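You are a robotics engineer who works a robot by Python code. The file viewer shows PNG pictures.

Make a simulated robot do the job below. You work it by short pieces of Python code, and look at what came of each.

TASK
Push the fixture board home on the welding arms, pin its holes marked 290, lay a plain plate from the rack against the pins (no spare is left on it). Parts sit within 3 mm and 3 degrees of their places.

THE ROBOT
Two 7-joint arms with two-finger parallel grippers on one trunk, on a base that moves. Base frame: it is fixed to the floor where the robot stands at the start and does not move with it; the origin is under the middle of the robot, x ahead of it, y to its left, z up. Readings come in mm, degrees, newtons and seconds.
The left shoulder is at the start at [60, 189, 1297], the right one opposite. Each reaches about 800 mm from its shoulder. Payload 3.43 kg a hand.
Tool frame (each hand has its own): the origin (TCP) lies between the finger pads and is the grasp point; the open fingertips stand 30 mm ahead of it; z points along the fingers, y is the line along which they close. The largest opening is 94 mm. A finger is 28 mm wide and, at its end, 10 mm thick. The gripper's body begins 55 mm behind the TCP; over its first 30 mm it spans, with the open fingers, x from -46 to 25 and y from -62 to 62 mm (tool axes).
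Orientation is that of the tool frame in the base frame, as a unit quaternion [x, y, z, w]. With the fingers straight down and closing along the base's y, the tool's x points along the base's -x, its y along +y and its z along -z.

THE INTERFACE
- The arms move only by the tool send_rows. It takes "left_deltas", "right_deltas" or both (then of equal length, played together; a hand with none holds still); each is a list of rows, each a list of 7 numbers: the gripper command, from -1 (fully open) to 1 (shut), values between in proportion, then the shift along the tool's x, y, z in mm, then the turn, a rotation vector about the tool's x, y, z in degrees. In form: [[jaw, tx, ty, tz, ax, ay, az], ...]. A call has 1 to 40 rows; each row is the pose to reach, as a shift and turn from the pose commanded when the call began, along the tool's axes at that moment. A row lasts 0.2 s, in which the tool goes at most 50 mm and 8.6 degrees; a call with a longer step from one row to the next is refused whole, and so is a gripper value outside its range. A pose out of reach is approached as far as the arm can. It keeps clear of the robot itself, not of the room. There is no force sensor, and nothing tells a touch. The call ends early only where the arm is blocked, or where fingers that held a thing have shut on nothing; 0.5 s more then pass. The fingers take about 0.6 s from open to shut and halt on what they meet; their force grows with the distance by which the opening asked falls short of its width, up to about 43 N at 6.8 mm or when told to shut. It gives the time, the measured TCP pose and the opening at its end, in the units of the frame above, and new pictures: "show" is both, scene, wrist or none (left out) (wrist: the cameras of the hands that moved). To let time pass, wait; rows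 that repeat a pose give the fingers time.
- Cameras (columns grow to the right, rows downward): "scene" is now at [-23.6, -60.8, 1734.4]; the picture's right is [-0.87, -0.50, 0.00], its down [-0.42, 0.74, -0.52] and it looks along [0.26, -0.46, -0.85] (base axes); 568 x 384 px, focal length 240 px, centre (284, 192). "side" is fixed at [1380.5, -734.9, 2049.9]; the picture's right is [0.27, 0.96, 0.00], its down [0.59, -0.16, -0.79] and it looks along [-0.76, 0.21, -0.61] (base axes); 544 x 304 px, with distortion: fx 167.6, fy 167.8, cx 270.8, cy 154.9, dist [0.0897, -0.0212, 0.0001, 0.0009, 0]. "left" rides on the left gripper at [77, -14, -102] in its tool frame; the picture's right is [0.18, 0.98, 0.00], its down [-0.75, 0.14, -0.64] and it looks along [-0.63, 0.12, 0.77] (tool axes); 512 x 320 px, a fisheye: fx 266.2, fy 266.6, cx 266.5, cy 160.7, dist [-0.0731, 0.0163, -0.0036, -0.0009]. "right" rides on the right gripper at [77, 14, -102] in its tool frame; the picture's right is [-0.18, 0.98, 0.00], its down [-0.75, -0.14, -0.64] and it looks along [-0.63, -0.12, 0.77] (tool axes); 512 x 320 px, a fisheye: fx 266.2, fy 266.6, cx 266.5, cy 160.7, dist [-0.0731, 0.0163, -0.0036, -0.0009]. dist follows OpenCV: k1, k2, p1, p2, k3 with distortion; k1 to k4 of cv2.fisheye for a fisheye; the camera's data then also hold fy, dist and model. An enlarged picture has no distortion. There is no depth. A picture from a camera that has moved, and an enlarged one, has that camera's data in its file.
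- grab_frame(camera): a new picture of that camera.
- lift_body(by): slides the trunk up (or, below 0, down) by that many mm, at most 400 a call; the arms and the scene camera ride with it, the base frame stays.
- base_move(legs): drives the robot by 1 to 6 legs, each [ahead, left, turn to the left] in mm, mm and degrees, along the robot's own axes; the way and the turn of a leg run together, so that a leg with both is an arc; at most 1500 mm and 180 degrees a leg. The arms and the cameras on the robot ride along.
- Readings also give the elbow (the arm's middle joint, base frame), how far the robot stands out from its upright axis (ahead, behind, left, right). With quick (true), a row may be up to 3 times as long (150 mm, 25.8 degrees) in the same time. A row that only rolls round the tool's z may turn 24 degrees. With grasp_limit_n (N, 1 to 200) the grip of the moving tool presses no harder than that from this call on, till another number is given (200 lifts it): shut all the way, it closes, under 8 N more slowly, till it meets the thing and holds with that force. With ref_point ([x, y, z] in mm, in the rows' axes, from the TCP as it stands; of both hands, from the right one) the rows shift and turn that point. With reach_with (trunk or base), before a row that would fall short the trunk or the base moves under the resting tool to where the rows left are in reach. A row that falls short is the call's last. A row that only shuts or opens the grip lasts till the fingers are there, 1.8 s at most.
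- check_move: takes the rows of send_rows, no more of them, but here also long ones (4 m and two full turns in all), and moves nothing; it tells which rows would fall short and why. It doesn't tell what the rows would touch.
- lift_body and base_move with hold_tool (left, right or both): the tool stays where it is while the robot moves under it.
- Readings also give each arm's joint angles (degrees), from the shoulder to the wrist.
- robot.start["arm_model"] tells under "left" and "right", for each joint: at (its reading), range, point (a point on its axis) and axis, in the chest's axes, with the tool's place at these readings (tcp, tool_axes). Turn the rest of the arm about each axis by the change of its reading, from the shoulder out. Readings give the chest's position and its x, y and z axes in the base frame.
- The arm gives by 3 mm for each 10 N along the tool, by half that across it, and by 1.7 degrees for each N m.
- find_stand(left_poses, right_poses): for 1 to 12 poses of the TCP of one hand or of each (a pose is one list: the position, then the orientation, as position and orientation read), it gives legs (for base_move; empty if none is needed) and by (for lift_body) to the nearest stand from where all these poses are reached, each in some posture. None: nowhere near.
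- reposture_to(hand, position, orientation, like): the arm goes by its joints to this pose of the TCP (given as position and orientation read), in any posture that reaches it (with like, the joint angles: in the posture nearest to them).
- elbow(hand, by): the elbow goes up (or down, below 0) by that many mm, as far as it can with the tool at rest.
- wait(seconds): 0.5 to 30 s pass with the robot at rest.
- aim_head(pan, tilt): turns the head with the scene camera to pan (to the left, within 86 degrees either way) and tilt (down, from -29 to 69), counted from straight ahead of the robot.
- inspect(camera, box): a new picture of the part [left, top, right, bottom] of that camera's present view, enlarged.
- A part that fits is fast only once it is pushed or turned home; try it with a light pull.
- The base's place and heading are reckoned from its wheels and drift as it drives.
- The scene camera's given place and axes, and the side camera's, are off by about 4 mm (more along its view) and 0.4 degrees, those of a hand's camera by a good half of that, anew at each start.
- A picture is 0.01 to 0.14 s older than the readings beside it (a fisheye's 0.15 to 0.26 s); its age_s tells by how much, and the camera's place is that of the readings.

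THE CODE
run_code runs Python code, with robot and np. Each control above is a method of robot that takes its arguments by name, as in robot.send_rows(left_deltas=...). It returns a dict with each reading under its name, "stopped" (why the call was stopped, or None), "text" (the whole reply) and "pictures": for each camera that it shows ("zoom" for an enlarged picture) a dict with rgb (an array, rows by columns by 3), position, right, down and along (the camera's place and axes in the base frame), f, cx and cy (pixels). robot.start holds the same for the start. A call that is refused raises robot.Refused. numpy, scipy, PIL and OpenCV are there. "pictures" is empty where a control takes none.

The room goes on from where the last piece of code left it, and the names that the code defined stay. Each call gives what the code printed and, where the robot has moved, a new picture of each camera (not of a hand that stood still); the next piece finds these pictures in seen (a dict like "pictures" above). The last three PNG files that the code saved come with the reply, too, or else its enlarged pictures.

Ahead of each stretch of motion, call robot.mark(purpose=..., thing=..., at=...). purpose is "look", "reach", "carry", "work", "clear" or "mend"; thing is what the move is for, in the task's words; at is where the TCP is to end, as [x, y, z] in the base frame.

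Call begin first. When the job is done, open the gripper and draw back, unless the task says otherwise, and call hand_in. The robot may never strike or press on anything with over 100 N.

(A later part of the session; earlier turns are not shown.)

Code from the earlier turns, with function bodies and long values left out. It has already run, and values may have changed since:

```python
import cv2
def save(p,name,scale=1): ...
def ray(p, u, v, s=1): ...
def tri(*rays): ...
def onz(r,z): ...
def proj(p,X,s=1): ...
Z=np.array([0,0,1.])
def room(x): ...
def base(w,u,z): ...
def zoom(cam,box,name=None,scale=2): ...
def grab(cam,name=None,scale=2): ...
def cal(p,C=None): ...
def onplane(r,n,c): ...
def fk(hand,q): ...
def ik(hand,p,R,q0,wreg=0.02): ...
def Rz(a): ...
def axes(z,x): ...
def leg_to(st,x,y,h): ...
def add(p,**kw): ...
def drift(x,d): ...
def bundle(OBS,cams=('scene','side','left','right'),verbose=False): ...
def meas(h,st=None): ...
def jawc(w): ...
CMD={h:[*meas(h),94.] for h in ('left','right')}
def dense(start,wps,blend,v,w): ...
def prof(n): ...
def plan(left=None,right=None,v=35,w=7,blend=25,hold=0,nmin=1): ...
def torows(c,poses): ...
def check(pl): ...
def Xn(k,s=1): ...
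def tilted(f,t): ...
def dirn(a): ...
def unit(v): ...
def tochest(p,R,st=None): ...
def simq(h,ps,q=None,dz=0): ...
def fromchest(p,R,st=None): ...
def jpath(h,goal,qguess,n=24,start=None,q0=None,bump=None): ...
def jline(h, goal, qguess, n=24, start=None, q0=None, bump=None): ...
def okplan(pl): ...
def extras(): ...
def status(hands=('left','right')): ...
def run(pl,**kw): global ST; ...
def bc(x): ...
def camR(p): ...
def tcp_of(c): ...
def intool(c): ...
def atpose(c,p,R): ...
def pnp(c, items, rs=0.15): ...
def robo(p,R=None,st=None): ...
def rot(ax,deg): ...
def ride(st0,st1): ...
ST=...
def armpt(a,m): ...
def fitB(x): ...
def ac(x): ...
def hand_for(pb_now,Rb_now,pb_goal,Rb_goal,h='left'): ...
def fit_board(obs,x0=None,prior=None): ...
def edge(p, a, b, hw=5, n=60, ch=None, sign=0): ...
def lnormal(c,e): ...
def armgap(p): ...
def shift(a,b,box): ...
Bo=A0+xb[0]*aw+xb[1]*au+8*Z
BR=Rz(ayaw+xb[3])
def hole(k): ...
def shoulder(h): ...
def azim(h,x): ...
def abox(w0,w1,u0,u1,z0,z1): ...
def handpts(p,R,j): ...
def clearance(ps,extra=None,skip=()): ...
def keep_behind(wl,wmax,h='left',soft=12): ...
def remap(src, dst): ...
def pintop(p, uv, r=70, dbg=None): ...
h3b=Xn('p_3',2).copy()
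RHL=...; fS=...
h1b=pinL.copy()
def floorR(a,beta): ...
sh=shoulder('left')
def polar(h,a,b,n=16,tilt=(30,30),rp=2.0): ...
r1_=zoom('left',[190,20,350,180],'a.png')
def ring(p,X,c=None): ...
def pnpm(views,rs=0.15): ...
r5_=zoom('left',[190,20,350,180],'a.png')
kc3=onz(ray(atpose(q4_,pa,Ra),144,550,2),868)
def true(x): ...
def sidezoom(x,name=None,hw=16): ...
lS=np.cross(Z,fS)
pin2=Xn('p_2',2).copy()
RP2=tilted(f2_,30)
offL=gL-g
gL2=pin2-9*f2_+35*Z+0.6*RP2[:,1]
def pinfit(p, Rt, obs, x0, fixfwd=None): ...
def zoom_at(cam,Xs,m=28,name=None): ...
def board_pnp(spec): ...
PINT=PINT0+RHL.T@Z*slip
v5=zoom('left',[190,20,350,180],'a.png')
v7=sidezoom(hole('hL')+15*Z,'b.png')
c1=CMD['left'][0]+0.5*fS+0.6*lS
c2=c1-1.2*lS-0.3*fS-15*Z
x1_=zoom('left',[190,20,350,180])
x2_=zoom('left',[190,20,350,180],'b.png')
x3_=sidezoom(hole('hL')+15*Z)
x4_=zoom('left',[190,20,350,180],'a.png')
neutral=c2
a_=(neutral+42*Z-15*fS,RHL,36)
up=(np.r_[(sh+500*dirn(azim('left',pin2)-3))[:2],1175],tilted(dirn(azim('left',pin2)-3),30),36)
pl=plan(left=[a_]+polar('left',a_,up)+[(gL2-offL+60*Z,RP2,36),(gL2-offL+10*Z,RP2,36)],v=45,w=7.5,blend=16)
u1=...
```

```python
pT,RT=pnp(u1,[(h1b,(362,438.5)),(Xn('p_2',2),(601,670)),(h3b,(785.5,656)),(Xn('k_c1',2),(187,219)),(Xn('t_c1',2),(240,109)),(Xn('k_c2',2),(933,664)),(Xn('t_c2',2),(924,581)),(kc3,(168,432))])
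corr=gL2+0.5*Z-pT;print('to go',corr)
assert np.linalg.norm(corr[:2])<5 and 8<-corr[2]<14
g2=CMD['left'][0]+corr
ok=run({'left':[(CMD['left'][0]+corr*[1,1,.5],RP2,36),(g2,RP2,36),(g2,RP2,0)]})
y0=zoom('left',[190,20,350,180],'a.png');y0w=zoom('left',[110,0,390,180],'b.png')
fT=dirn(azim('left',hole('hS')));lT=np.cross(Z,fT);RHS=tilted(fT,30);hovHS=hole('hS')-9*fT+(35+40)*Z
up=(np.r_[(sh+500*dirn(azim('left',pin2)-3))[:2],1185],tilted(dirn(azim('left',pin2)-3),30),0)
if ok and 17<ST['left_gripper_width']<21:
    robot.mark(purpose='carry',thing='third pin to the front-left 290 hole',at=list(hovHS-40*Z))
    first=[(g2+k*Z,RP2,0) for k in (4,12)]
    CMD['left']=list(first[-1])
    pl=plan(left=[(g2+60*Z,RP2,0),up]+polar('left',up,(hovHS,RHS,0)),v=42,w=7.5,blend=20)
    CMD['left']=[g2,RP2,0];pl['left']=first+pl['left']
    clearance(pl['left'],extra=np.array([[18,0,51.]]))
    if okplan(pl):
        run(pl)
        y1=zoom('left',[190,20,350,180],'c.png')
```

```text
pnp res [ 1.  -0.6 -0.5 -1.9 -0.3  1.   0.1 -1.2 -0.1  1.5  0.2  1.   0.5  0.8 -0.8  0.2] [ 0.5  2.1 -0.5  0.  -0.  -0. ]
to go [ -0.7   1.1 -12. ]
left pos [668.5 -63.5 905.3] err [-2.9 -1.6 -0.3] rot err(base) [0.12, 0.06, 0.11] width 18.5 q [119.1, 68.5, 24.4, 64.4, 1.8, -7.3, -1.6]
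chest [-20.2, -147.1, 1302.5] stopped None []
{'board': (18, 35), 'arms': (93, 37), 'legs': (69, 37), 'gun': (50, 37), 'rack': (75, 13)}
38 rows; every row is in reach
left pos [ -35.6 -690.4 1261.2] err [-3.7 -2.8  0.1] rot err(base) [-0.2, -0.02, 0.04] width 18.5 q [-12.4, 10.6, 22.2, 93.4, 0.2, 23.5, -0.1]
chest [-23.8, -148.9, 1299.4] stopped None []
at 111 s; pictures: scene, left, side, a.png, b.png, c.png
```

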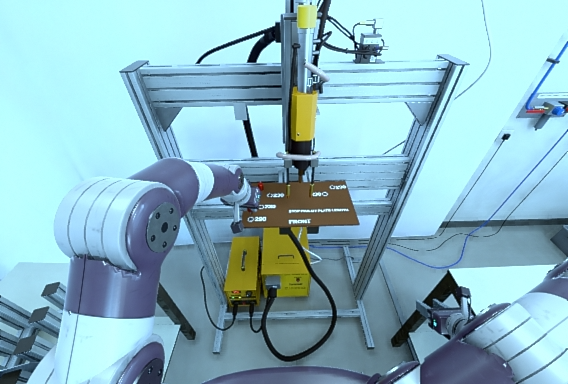

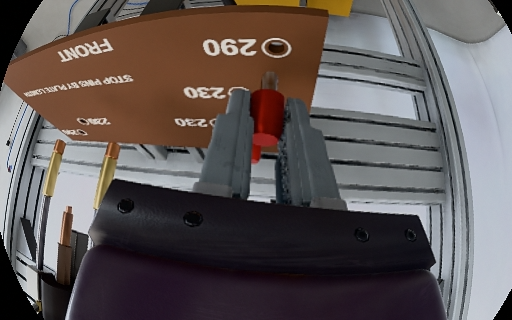

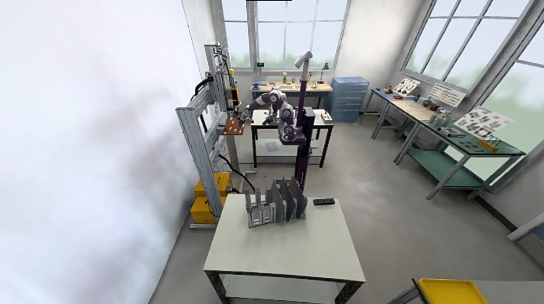

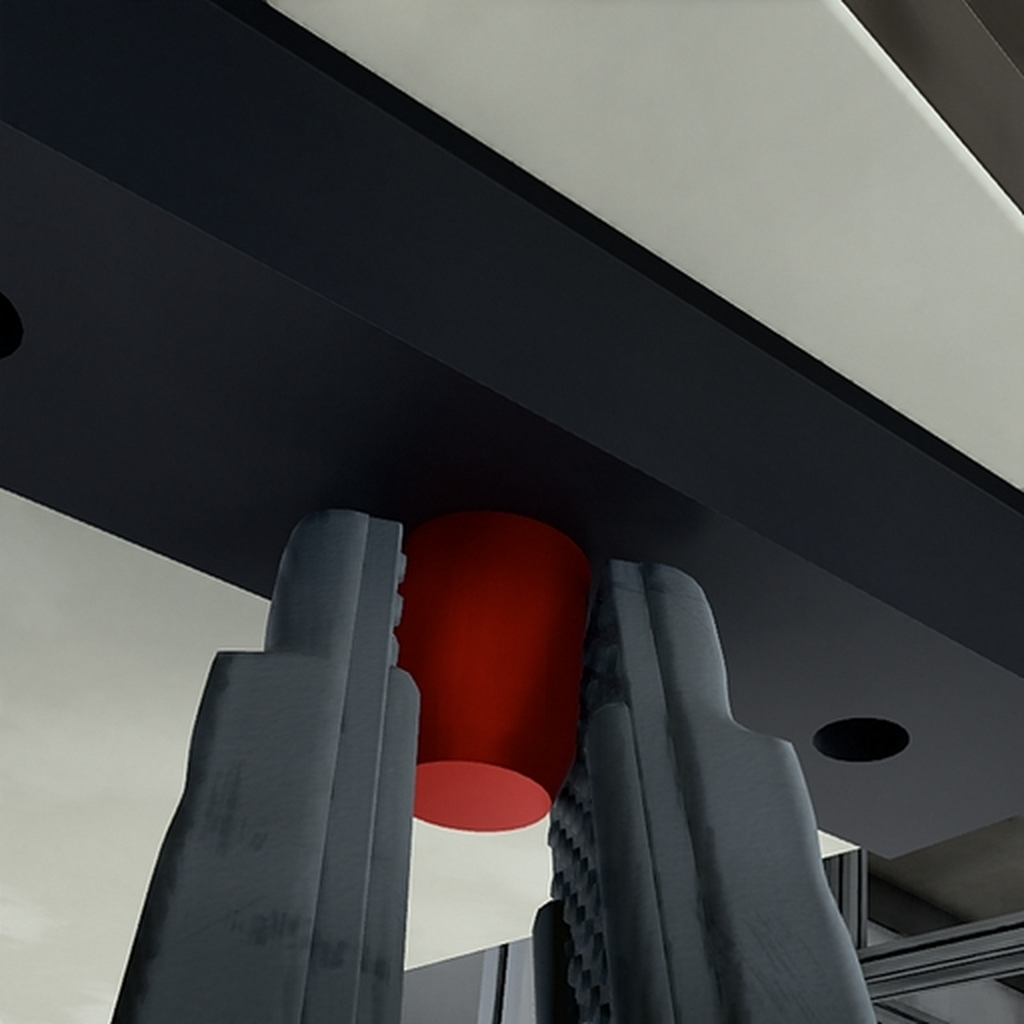

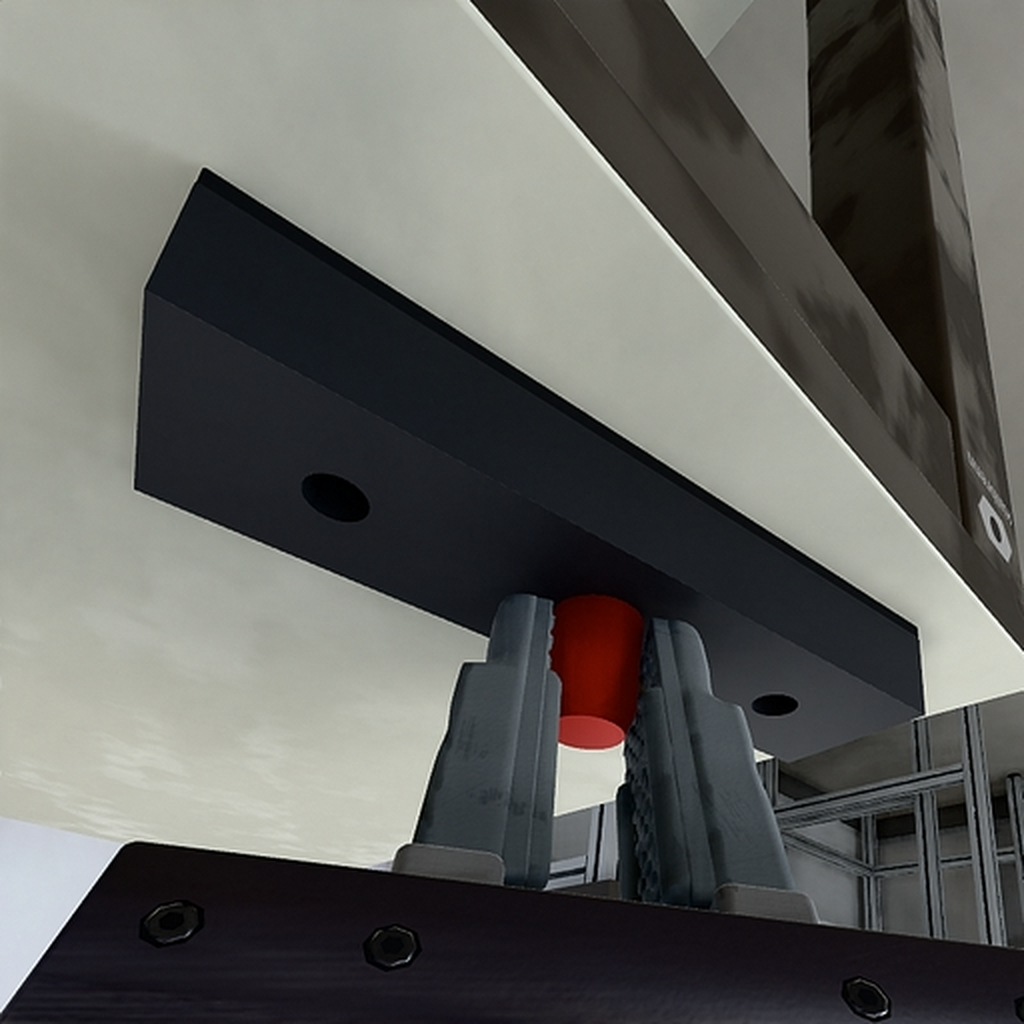

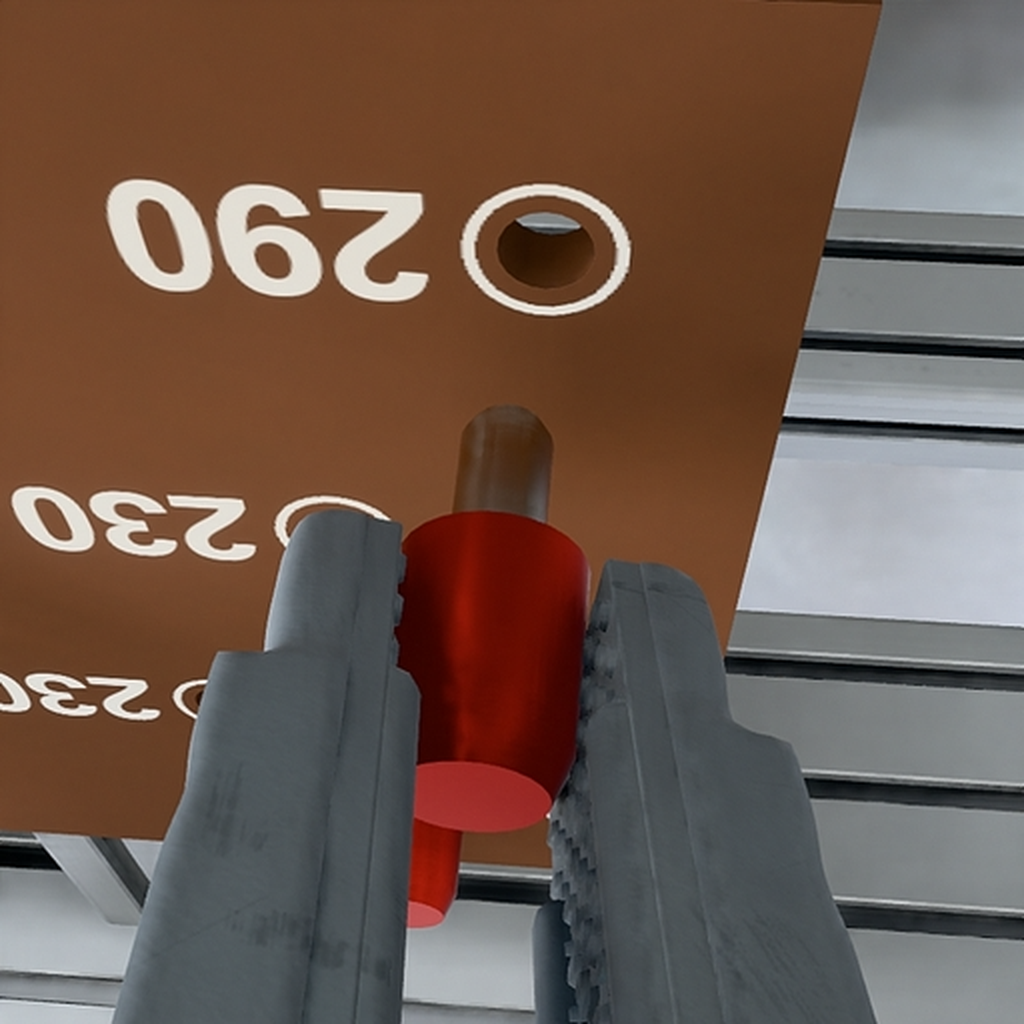

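```python
pa,Ra=pnp(y0w,[(h1b,(336,498)),(Xn('p_2',2),(589.5,732)),(h3b,(775,704.5)),(Xn('k_c1',2),(145,288)),(Xn('t_c1',2),(205,167)),(Xn('k_c2',2),(925,715)),(Xn('t_c2',2),(917,627)),(kc3,(134,487))])
top=onz(ray(atpose(y0,pa,Ra),471,796.5,2),894);PIN2=Ra.T@(top-26*Z-pa);print('top vs place',top-Xn('p_2',2),'PIN2',PIN2,Ra.T@(pin2-pa))
y2=zoom_at('left',[hole('2R'),hole('hR'),hole('frontR')],m=15,name='a.png');y3=zoom('left',[200,0,350,70],'b.png')
print(proj(cal(y2),hole('frontR'),2),proj(cal(y3),hole('frontL'),2))
```

```text
pnp res [ 1.9  0.3 -3.4 -3.4  1.4  0.1 -0.   0.  -1.3  0.7  2.  -1.3  1.1 -0.7 -0.5  3. ] [ 1.4  1.4 -2.3 -0.1 -0.   0.1]
top vs place [0.6 0.4 0.6] PIN2 [ 8.1 -0.6 34.3] [ 8.6 -0.8 34. ]
[-12.2 706.4] [867.4 396.5]
at 111 s; pictures: a.png, b.png
```

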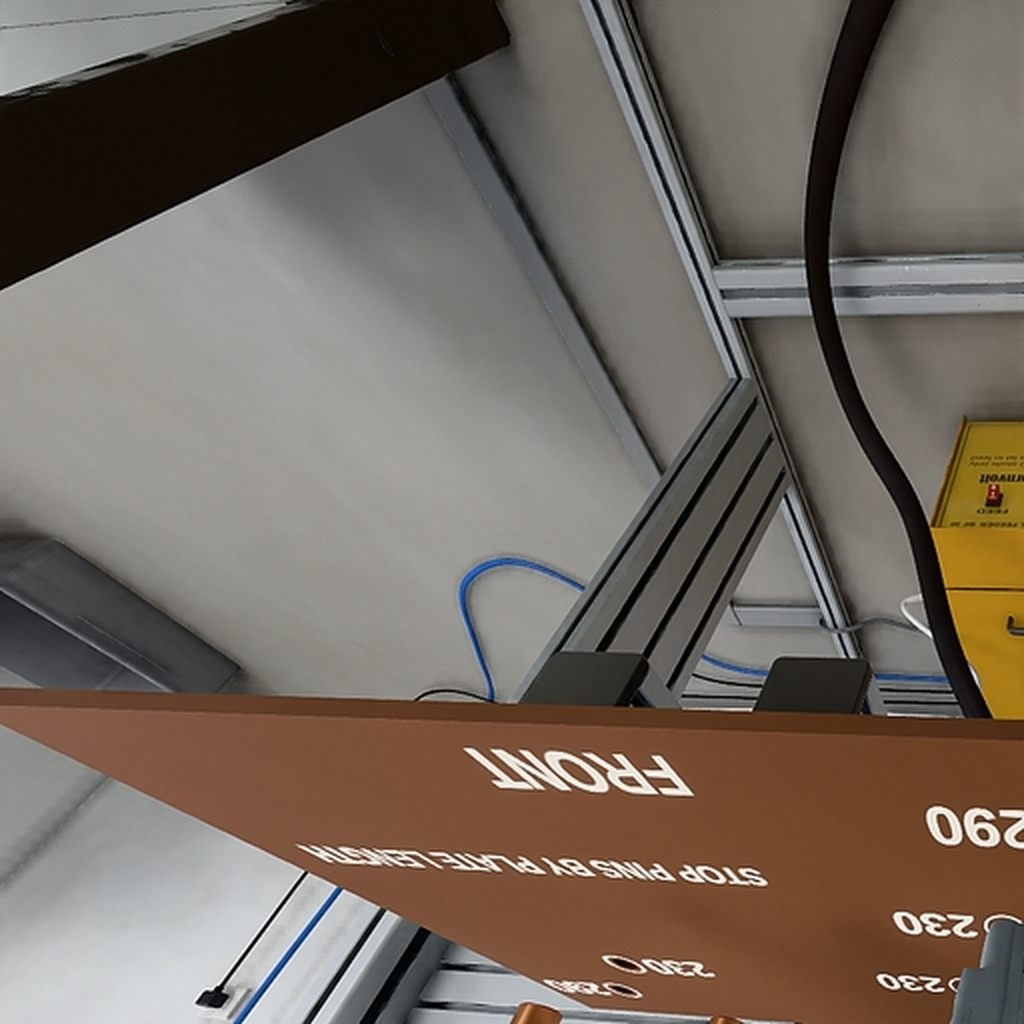

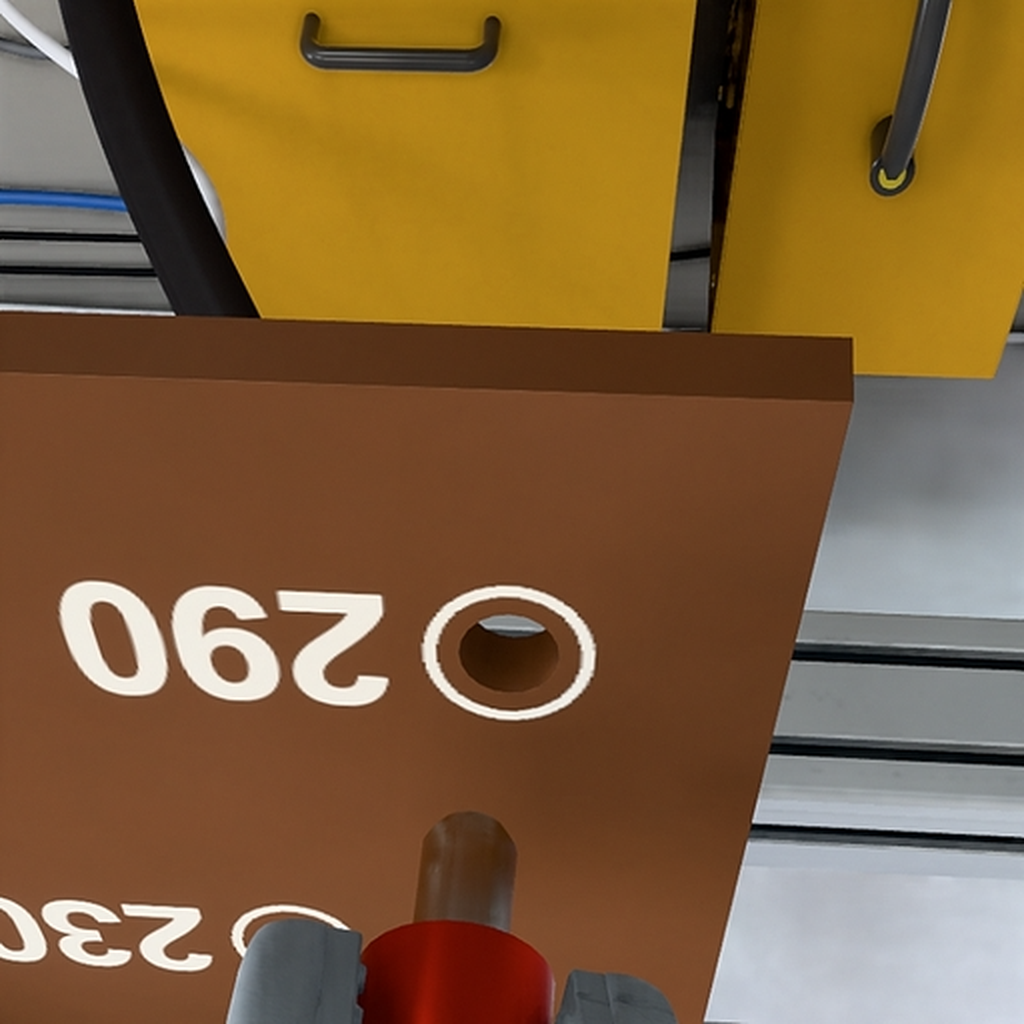

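```python
pT,RT=pnpm([(y3,[(hole('hS'),ring(y3,hole('hS'))[0]),(hole('frontL'),(853.5,403))]),(y2,[(hole('2R'),(625,964)),(hole('hR'),(622,990.5))])])
print('ring radius',ring(y3,hole('hS'),atpose(y3,pT,RT))[1])
PIN2=np.array([8.1,-0.5,34.2])
d=hole('hS')-(pT+RT@PIN2);print('to seat',d,'fwd',d@fT,'left',d@lT)
assert np.linalg.norm(d[:2])<6 and 35<-d[2]<45
seat2=CMD['left'][0]+d
run(plan(left=[(seat2+20.5*Z,RHS,0)],v=8))
y4=zoom('left',[200,0,350,90],'a.png');y5=zoom('left',[40,110,130,170],'b.png');y6=sidezoom(hole('hS')+15*Z,'c.png')
print([proj(cal(y5),hole(k),2) for k in ('2R','hR','backR')])
```

```text
pnp res [-1.8 -1.9  1.3  1.3  0.1  1.3  1.2  0.6] [1.16, -2.1, -3.37, 0.01, 0.02, 0.05]
ring radius 8.415358406464458
to seat [  3.1   4.9 -36.8] fwd -5.765224132459985 left 0.9745656238689333
left pos [ -31.4 -684.  1244.8] err [-2.6 -1.3  0.1] rot err(base) [-0.15, 0.15, 0.09] width 18.5 q [-12.2, 9.8, 24.1, 95.9, 0.4, 19.9, -0.5]
chest [-23.8, -148.7, 1299.4] stopped None []
[array([602.6, 504.5]), array([595.2, 569. ]), array([502.1, 613.5])]
at 113 s; pictures: scene, left, side, a.png, b.png, c.png
```

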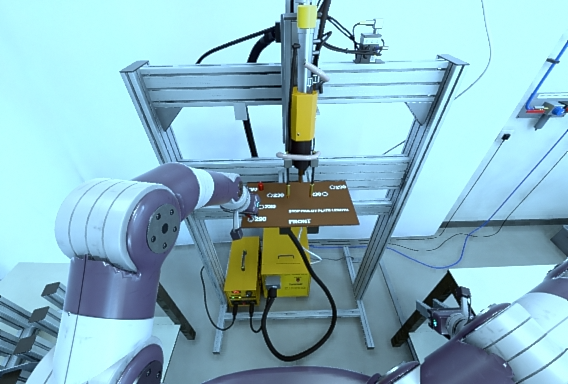

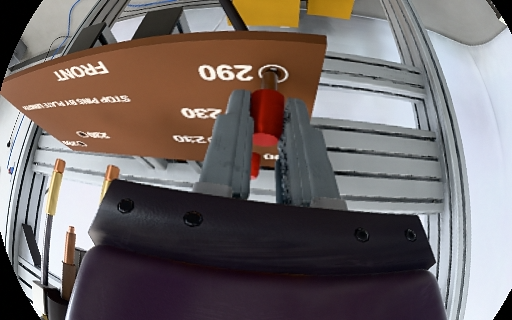

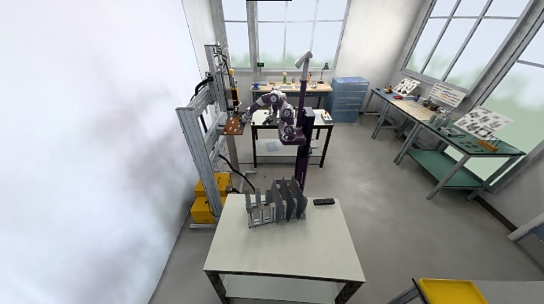

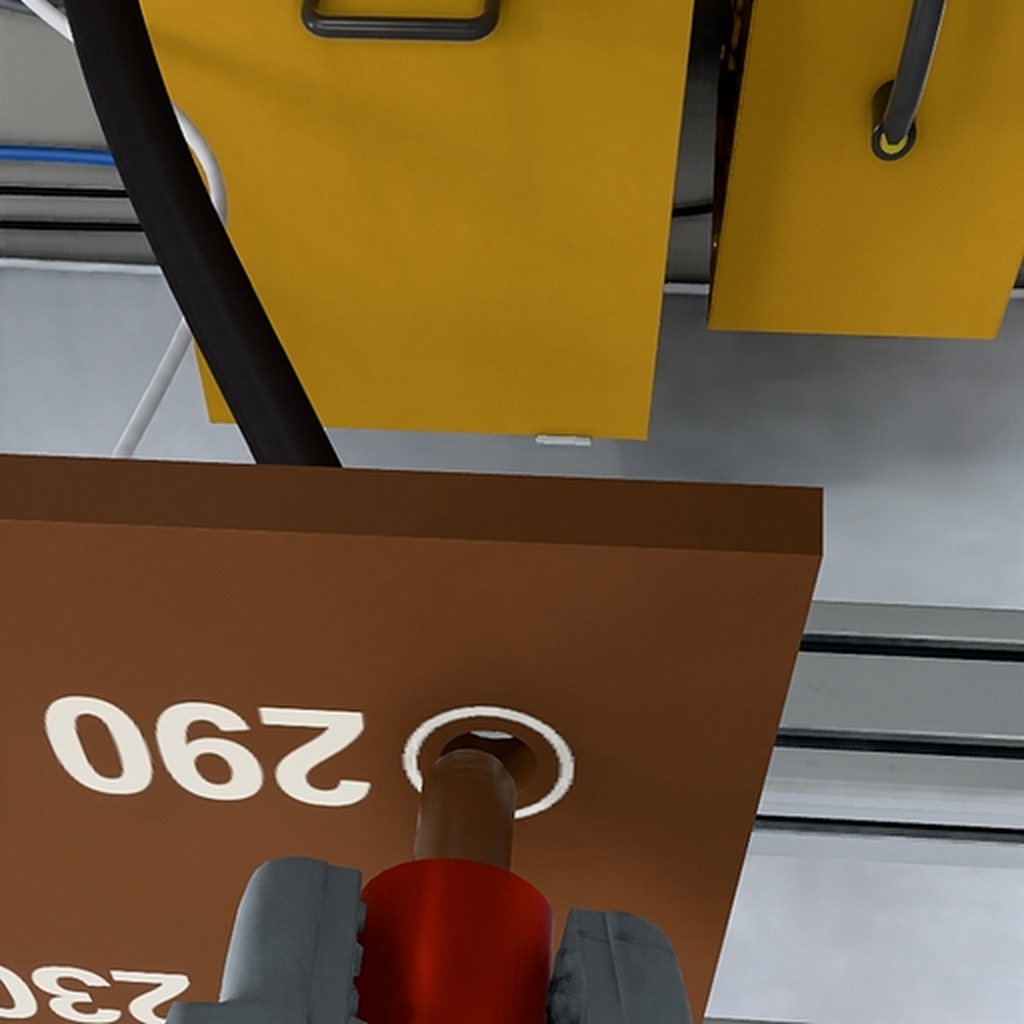

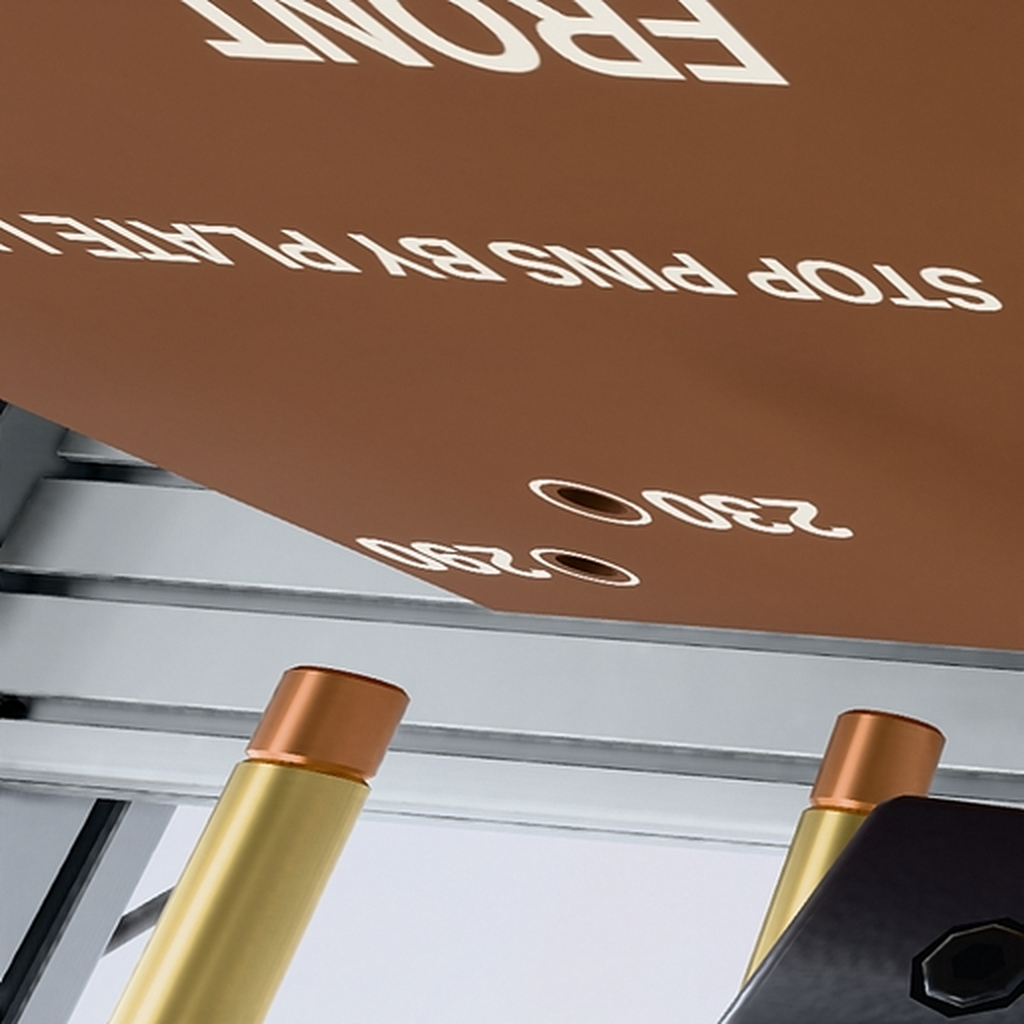

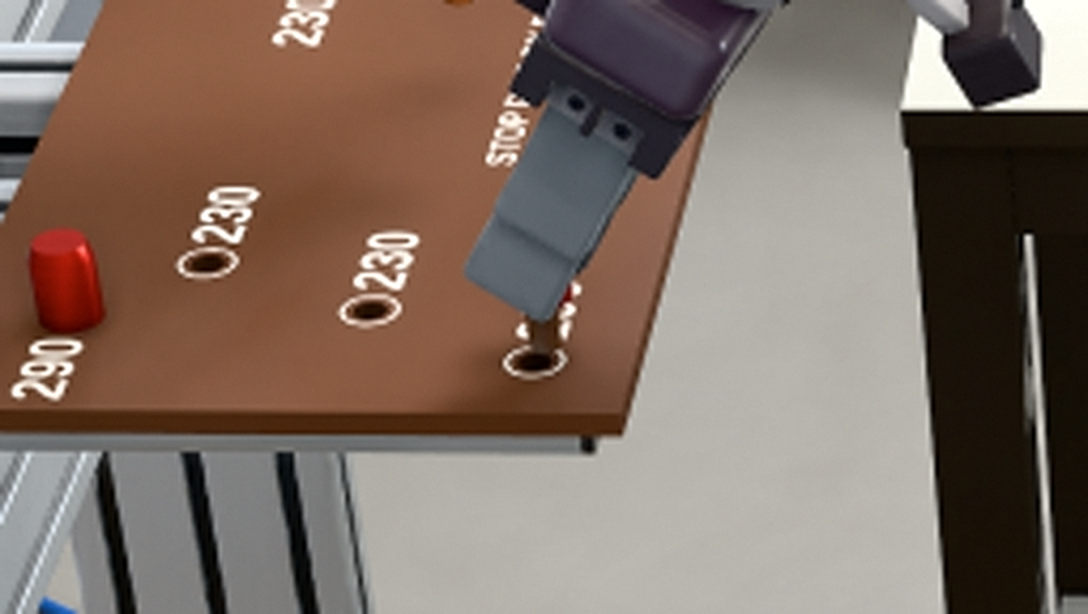

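```python
def ring_rel(p,k,R0=8.59):
    # hole centre relative to the TCP, from the ring's place and size in a hand picture
    pp,RR=tcp_of(p);c=atpose(p,pp,RR)
    X=hole(k)
    for _ in range(2):
        uv,r_,n=ring(p,X,c);X=onz(ray(c,*uv,2),X[2])
    X=c['position']+(X-c['position'])*R0/r_
    return X-pp,RR,n
for p,k in ((r1_,'hL'),(r5_,'hL'),(v5,'hL'),(y3,'hS'),(y1,'hS'),(y4,'hS')):
    rel,RR,n=ring_rel(p,k);d=rel-RR@(PIN2 if k=='hS' else PINT if p is v5 else np.array([8.4,-.6,34.6]));print(k,n,'fwd %.2f left %.2f z %.2f'%(d@fT,d@lT,d[2]))
pT,RT=pnpm([(y4,[(hole('hS'),ring(y4,hole('hS'))[0])]),(y5,[(hole('2R'),(590.5,502)),(hole('hR'),(585.5,567)),(hole('backR'),(494,611))])],rs=.1)
d=hole('hS')-(pT+RT@PIN2);print('pnp fwd %.2f left %.2f z %.2f'%(d@fT,d@lT,d[2]), BR.T@(onz(ray(atpose(y4,pT,RT),822.5,556,2),Bo[2])-Bo))
cs=cal(y6);print(proj(cs,true(hole('hS')),2),proj(cs,true(hole('hS')+10*Z),2),proj(cs,true(hole('hS')+10*Z-3*fT),2),proj(cs,true(hole('hS')+10*Z-2*lT),2))
save(y6['rgb'][135:200,230:310],'a.png',10)
```

```text
hL 48 fwd 0.02 left 2.12 z -45.71
hL 39 fwd 2.10 left -0.25 z -23.53
hL 38 fwd 2.13 left 0.79 z -22.19
hS 48 fwd -3.06 left 1.54 z -39.35
hS 48 fwd -2.92 left 1.54 z -39.50
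hS 37 fwd 4.88 left 2.17 z -22.96
pnp res [-0.3 -1.   1.5  0.7  0.1  0.5 -1.3  0.8] [-0.73, -1.95, -1.39, -0.03, 0.11, 0.06]
pnp fwd 3.23 left 1.88 z -21.72 [ -0.6 184.8   0. ]
[534.6 360.4] [530.9 331.4] [540.4 332.4] [533.2 328.1]
at 113 s; pictures: a.png
```

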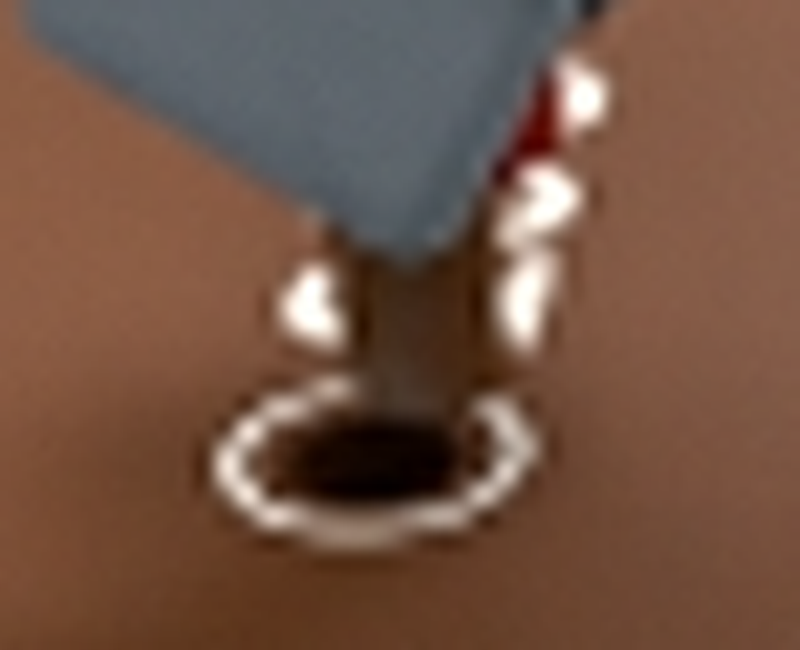

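```python
c0=CMD['left'][0]+3.2*fT+1.8*lT
run({'left':[(c0-0.5*Z,RHS,0),(c0-1.5*Z,RHS,0)]})
z4=zoom('left',[200,0,350,90],'a.png');z5=zoom('left',[40,110,130,170]);z6=sidezoom(hole('hS')+15*Z)
save(z6['rgb'][135:200,230:310],'b.png',10)
def track(a,b,uv,r=40):
    A=cv2.resize(a['rgb'],None,fx=2,fy=2,interpolation=cv2.INTER_CUBIC);B=cv2.resize(b['rgb'],None,fx=2,fy=2,interpolation=cv2.INTER_CUBIC)
    u,v=int(uv[0]),int(uv[1]);T=A[v-r//2:v+r//2,u-r:u+r];S=B[v-r//2-30:v+r//2+30,u-r-30:u+r+30]
    m=cv2.matchTemplate(S,T,cv2.TM_CCOEFF_NORMED);j,i=np.unravel_index(m.argmax(),m.shape)
    return np.array(uv)+[i-30,j-30]
pT,RT=pnpm([(z4,[(hole('hS'),ring(z4,hole('hS'))[0])]),(z5,[(hole('2R'),track(y5,z5,(590.5,502),60)),(hole('hR'),track(y5,z5,(585.5,567),56))])],rs=.1)
d=hole('hS')-(pT+RT@PIN2);print('pnp fwd %.2f left %.2f z %.2f'%(d@fT,d@lT,d[2]))
rel,RR,n=ring_rel(z4,'hS');d=rel-RR@PIN2;print('ring fwd %.2f left %.2f z %.2f'%(d@fT-1.65,d@lT-.3,d[2]+1.25))
```

```text
left pos [ -30.9 -685.1 1243. ] err [-2.6  1.2 -0.2] rot err(base) [-0.15, 0.15, 0.09] width 18.5 q [-11.9, 10.3, 24.2, 95.5, 0.9, 19.8, -1.1]
chest [-23.8, -149.1, 1299.3] stopped None []
pnp res [-0.2 -0.6  0.7  0.6 -0.4  0.5] [0.1, -0.81, -0.73, -0.02, 0.06, 0.05]
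pnp fwd 0.88 left -0.22 z -20.99
ring fwd 1.07 left -0.28 z -21.20
at 114 s; pictures: scene, side, a.png, b.png
```

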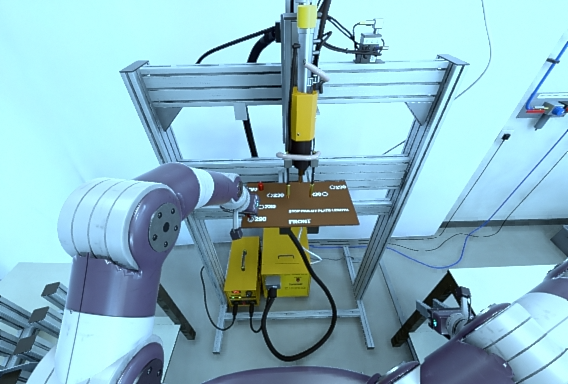

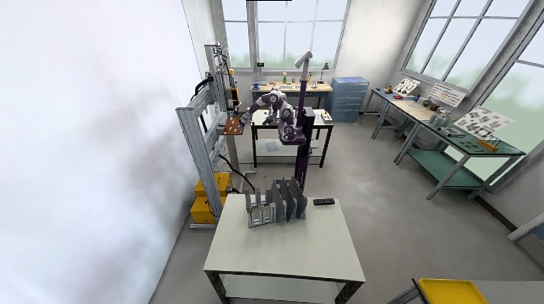

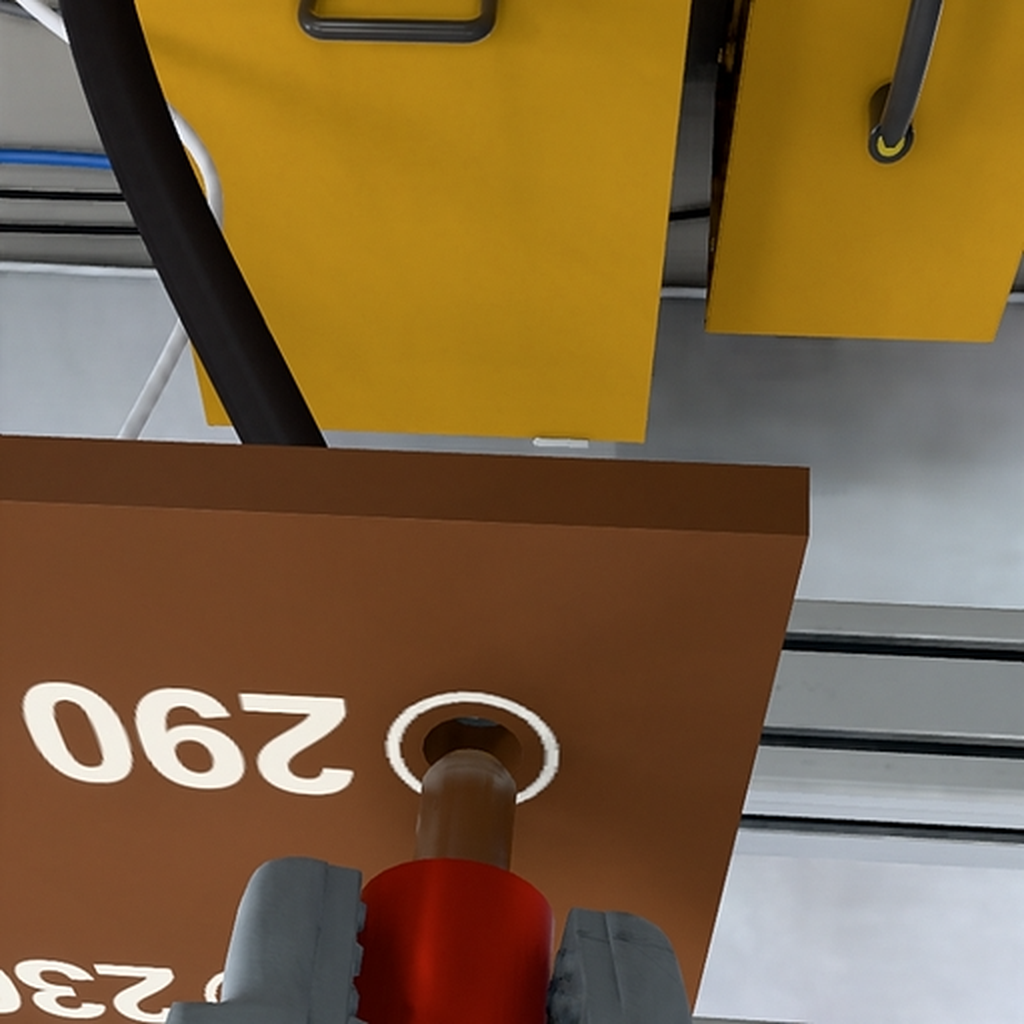

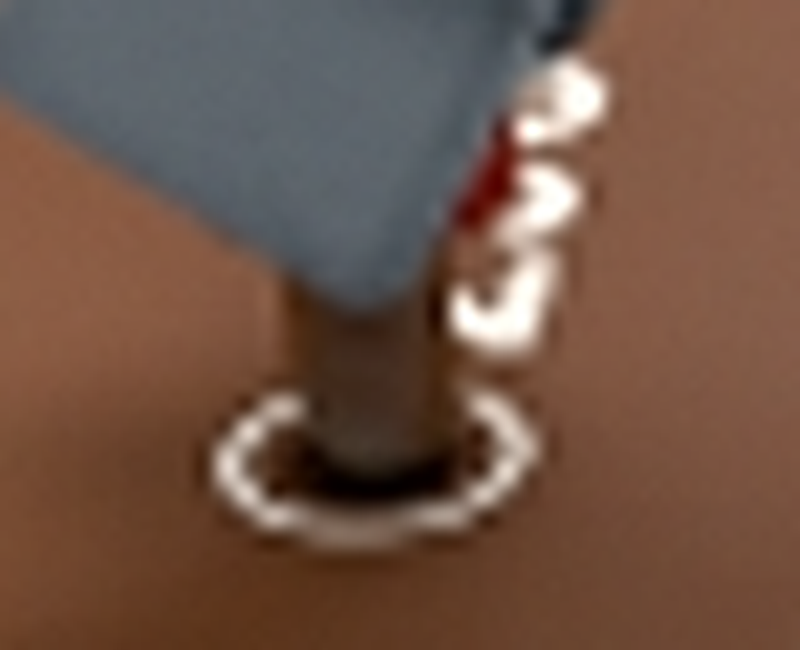

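```python
c1=CMD['left'][0]+0.6*fT
robot.mark(purpose='work',thing='press the third pin home in the front-left 290 hole',at=list(c1-21*Z))
run({'left':[(c1-k*Z,RHS,0) for k in (1.5,4,6.5,8.5)]})
e=meas('left')[0]-CMD['left'][0];sb=shift(z6,sidezoom(hole('hS')+15*Z),(20,170,430,420));print('board',sb)
if e[2]<1.5 and np.abs(sb).max()<2:
    run({'left':[(c1-k*Z,RHS,0) for k in (13,17.5,20.5,23,24.3,24.3)]})
    zp=zoom('left',[190,20,350,180],'a.png');zs_=sidezoom(hole('hS')+15*Z,'b.png');print('board',shift(z6,zs_,(20,170,430,420)))
    over=(meas('left')[0]-CMD['left'][0])[2];print('pressed by',over)
    if 2.5<over<5.5:
        neutral=CMD['left'][0]+(over+0.3)*Z
        run({'left':[(neutral+k*Z,RHS,0) for k in (-1,1.0)]})
        zq=zoom('left',[190,20,350,180],'c.png');print('pull shift',shift(zp,zq,(20,440,250,580)))
```

```text
left pos [ -31.4 -686.7 1234.7] err [-2.8  0.2 -0. ] rot err(base) [-0.09, 0.05, 0.11] width 18.5 q [-12.1, 11.1, 24.7, 95.3, 0.7, 18.7, -0.8]
chest [-23.8, -148.9, 1299.4] stopped None []
board [0.0, 0.01]
left pos [ -31.  -687.6 1223.6] err [-2.4 -0.7  4.7] rot err(base) [-0.54, 0.28, 0.0] width 18.5 q [-11.9, 11.9, 25.9, 95.7, 1.2, 15.9, -1.4]
chest [-23.2, -147.5, 1299.4] stopped None []
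board [0.03, 0.07]
pressed by 4.698586590416198
left pos [ -32.5 -686.6 1222.8] err [-3.9  0.3 -2.1] rot err(base) [-0.18, -0.01, 0.14] width 18.5 q [-12.1, 11.7, 25.6, 95.6, 0.7, 16.8, -0.8]
chest [-23.2, -150.1, 1298.9] stopped None []
pull shift [0.98, -6.75]
at 117 s; pictures: scene, left, side, a.png, b.png, c.png
```

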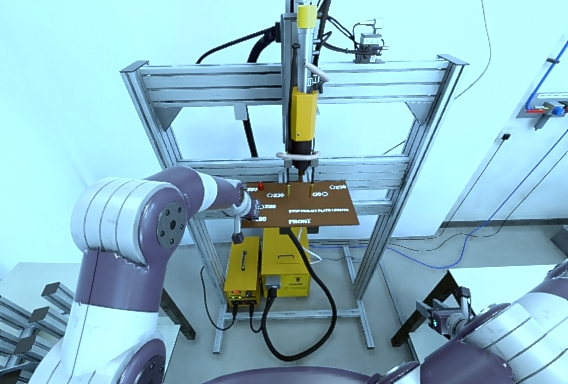

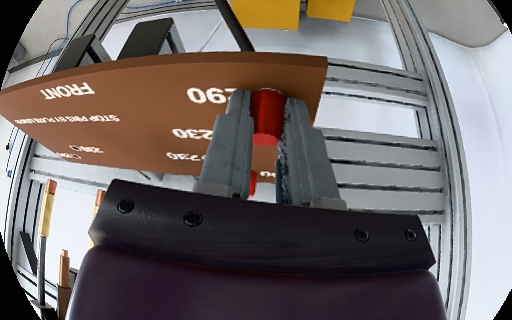

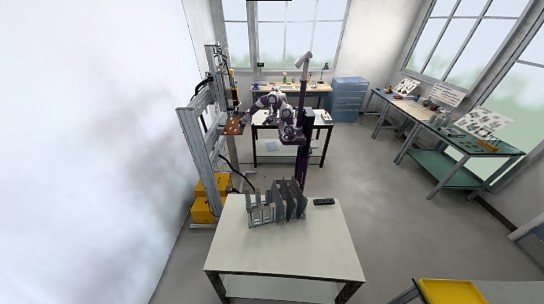

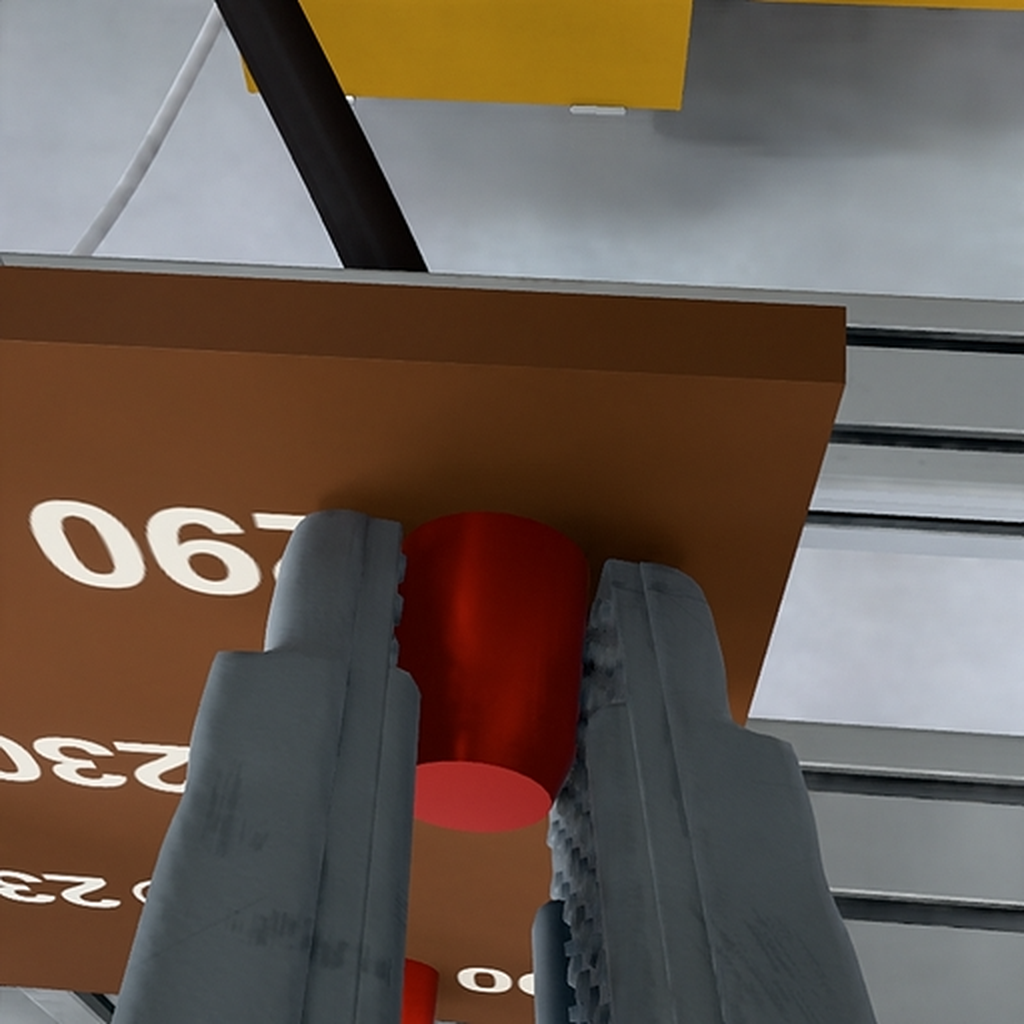

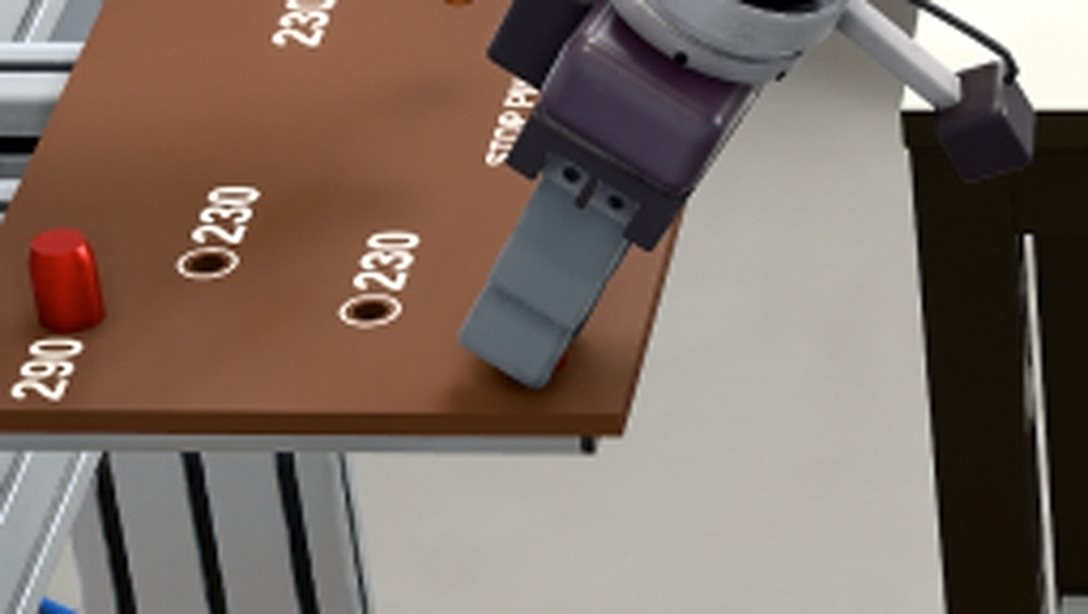

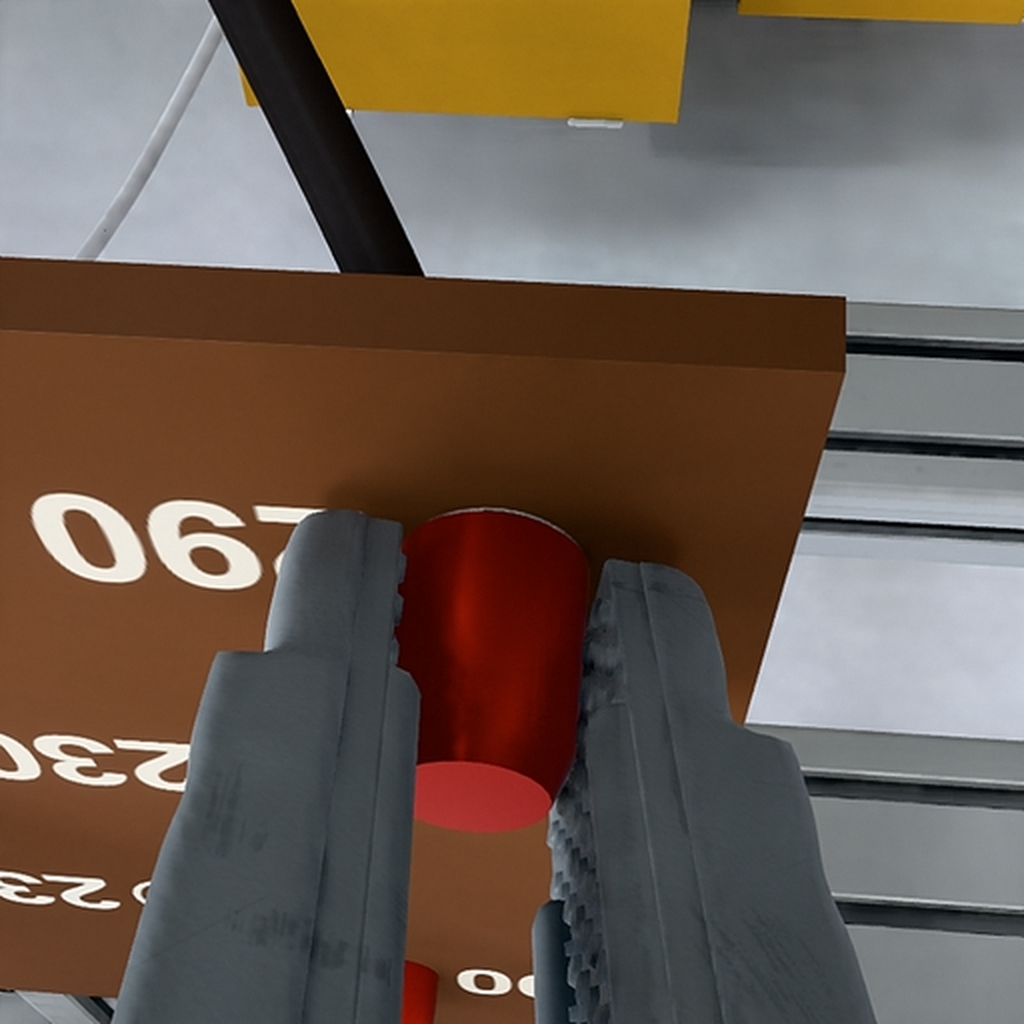

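```python
robot.mark(purpose='work',thing='lift the third pin clear and press it home again',at=list(neutral))
run({'left':[(c1-k*Z,RHS,0) for k in (13,6,0.5)]})
def checkS():
    z4=zoom('left',[200,0,350,90],'a.png');z5=zoom('left',[40,110,130,170]);z7=sidezoom(hole('hS')+15*Z)
    save(z7['rgb'][135:200,230:310],'b.png',10)
    pT,RT=pnpm([(z4,[(hole('hS'),ring(z4,hole('hS'))[0])]),(z5,[(hole('2R'),track(y5,z5,(590.5,502),60)),(hole('hR'),track(y5,z5,(585.5,567),56))])],rs=.1)
    d=hole('hS')-(pT+RT@PIN2);print('pnp fwd %.2f left %.2f z %.2f'%(d@fT,d@lT,d[2]))
    rel,RR,n=ring_rel(z4,'hS');d2=rel-RR@PIN2;print('ring fwd %.2f left %.2f z %.2f'%(d2@fT-1.65,d2@lT-.3,d2[2]+1.25))
    return d
d=checkS()
```

```text
left pos [ -30.9 -687.  1242.3] err [-2.3 -0.1 -0.4] rot err(base) [-0.18, -0.01, 0.14] width 18.5 q [-12.0, 10.5, 24.2, 95.2, 0.7, 19.8, -0.8]
chest [-23.2, -150.1, 1299.0] stopped None []
pnp res [-0.3 -1.   0.5  0.8  0.   1.2] [0.45, 0.26, -3.03, -0.03, 0.1, 0.09]
pnp fwd 0.89 left -0.08 z -17.98
ring fwd 0.32 left -0.19 z -17.49
at 118 s; pictures: scene, left, side, a.png, b.png
```

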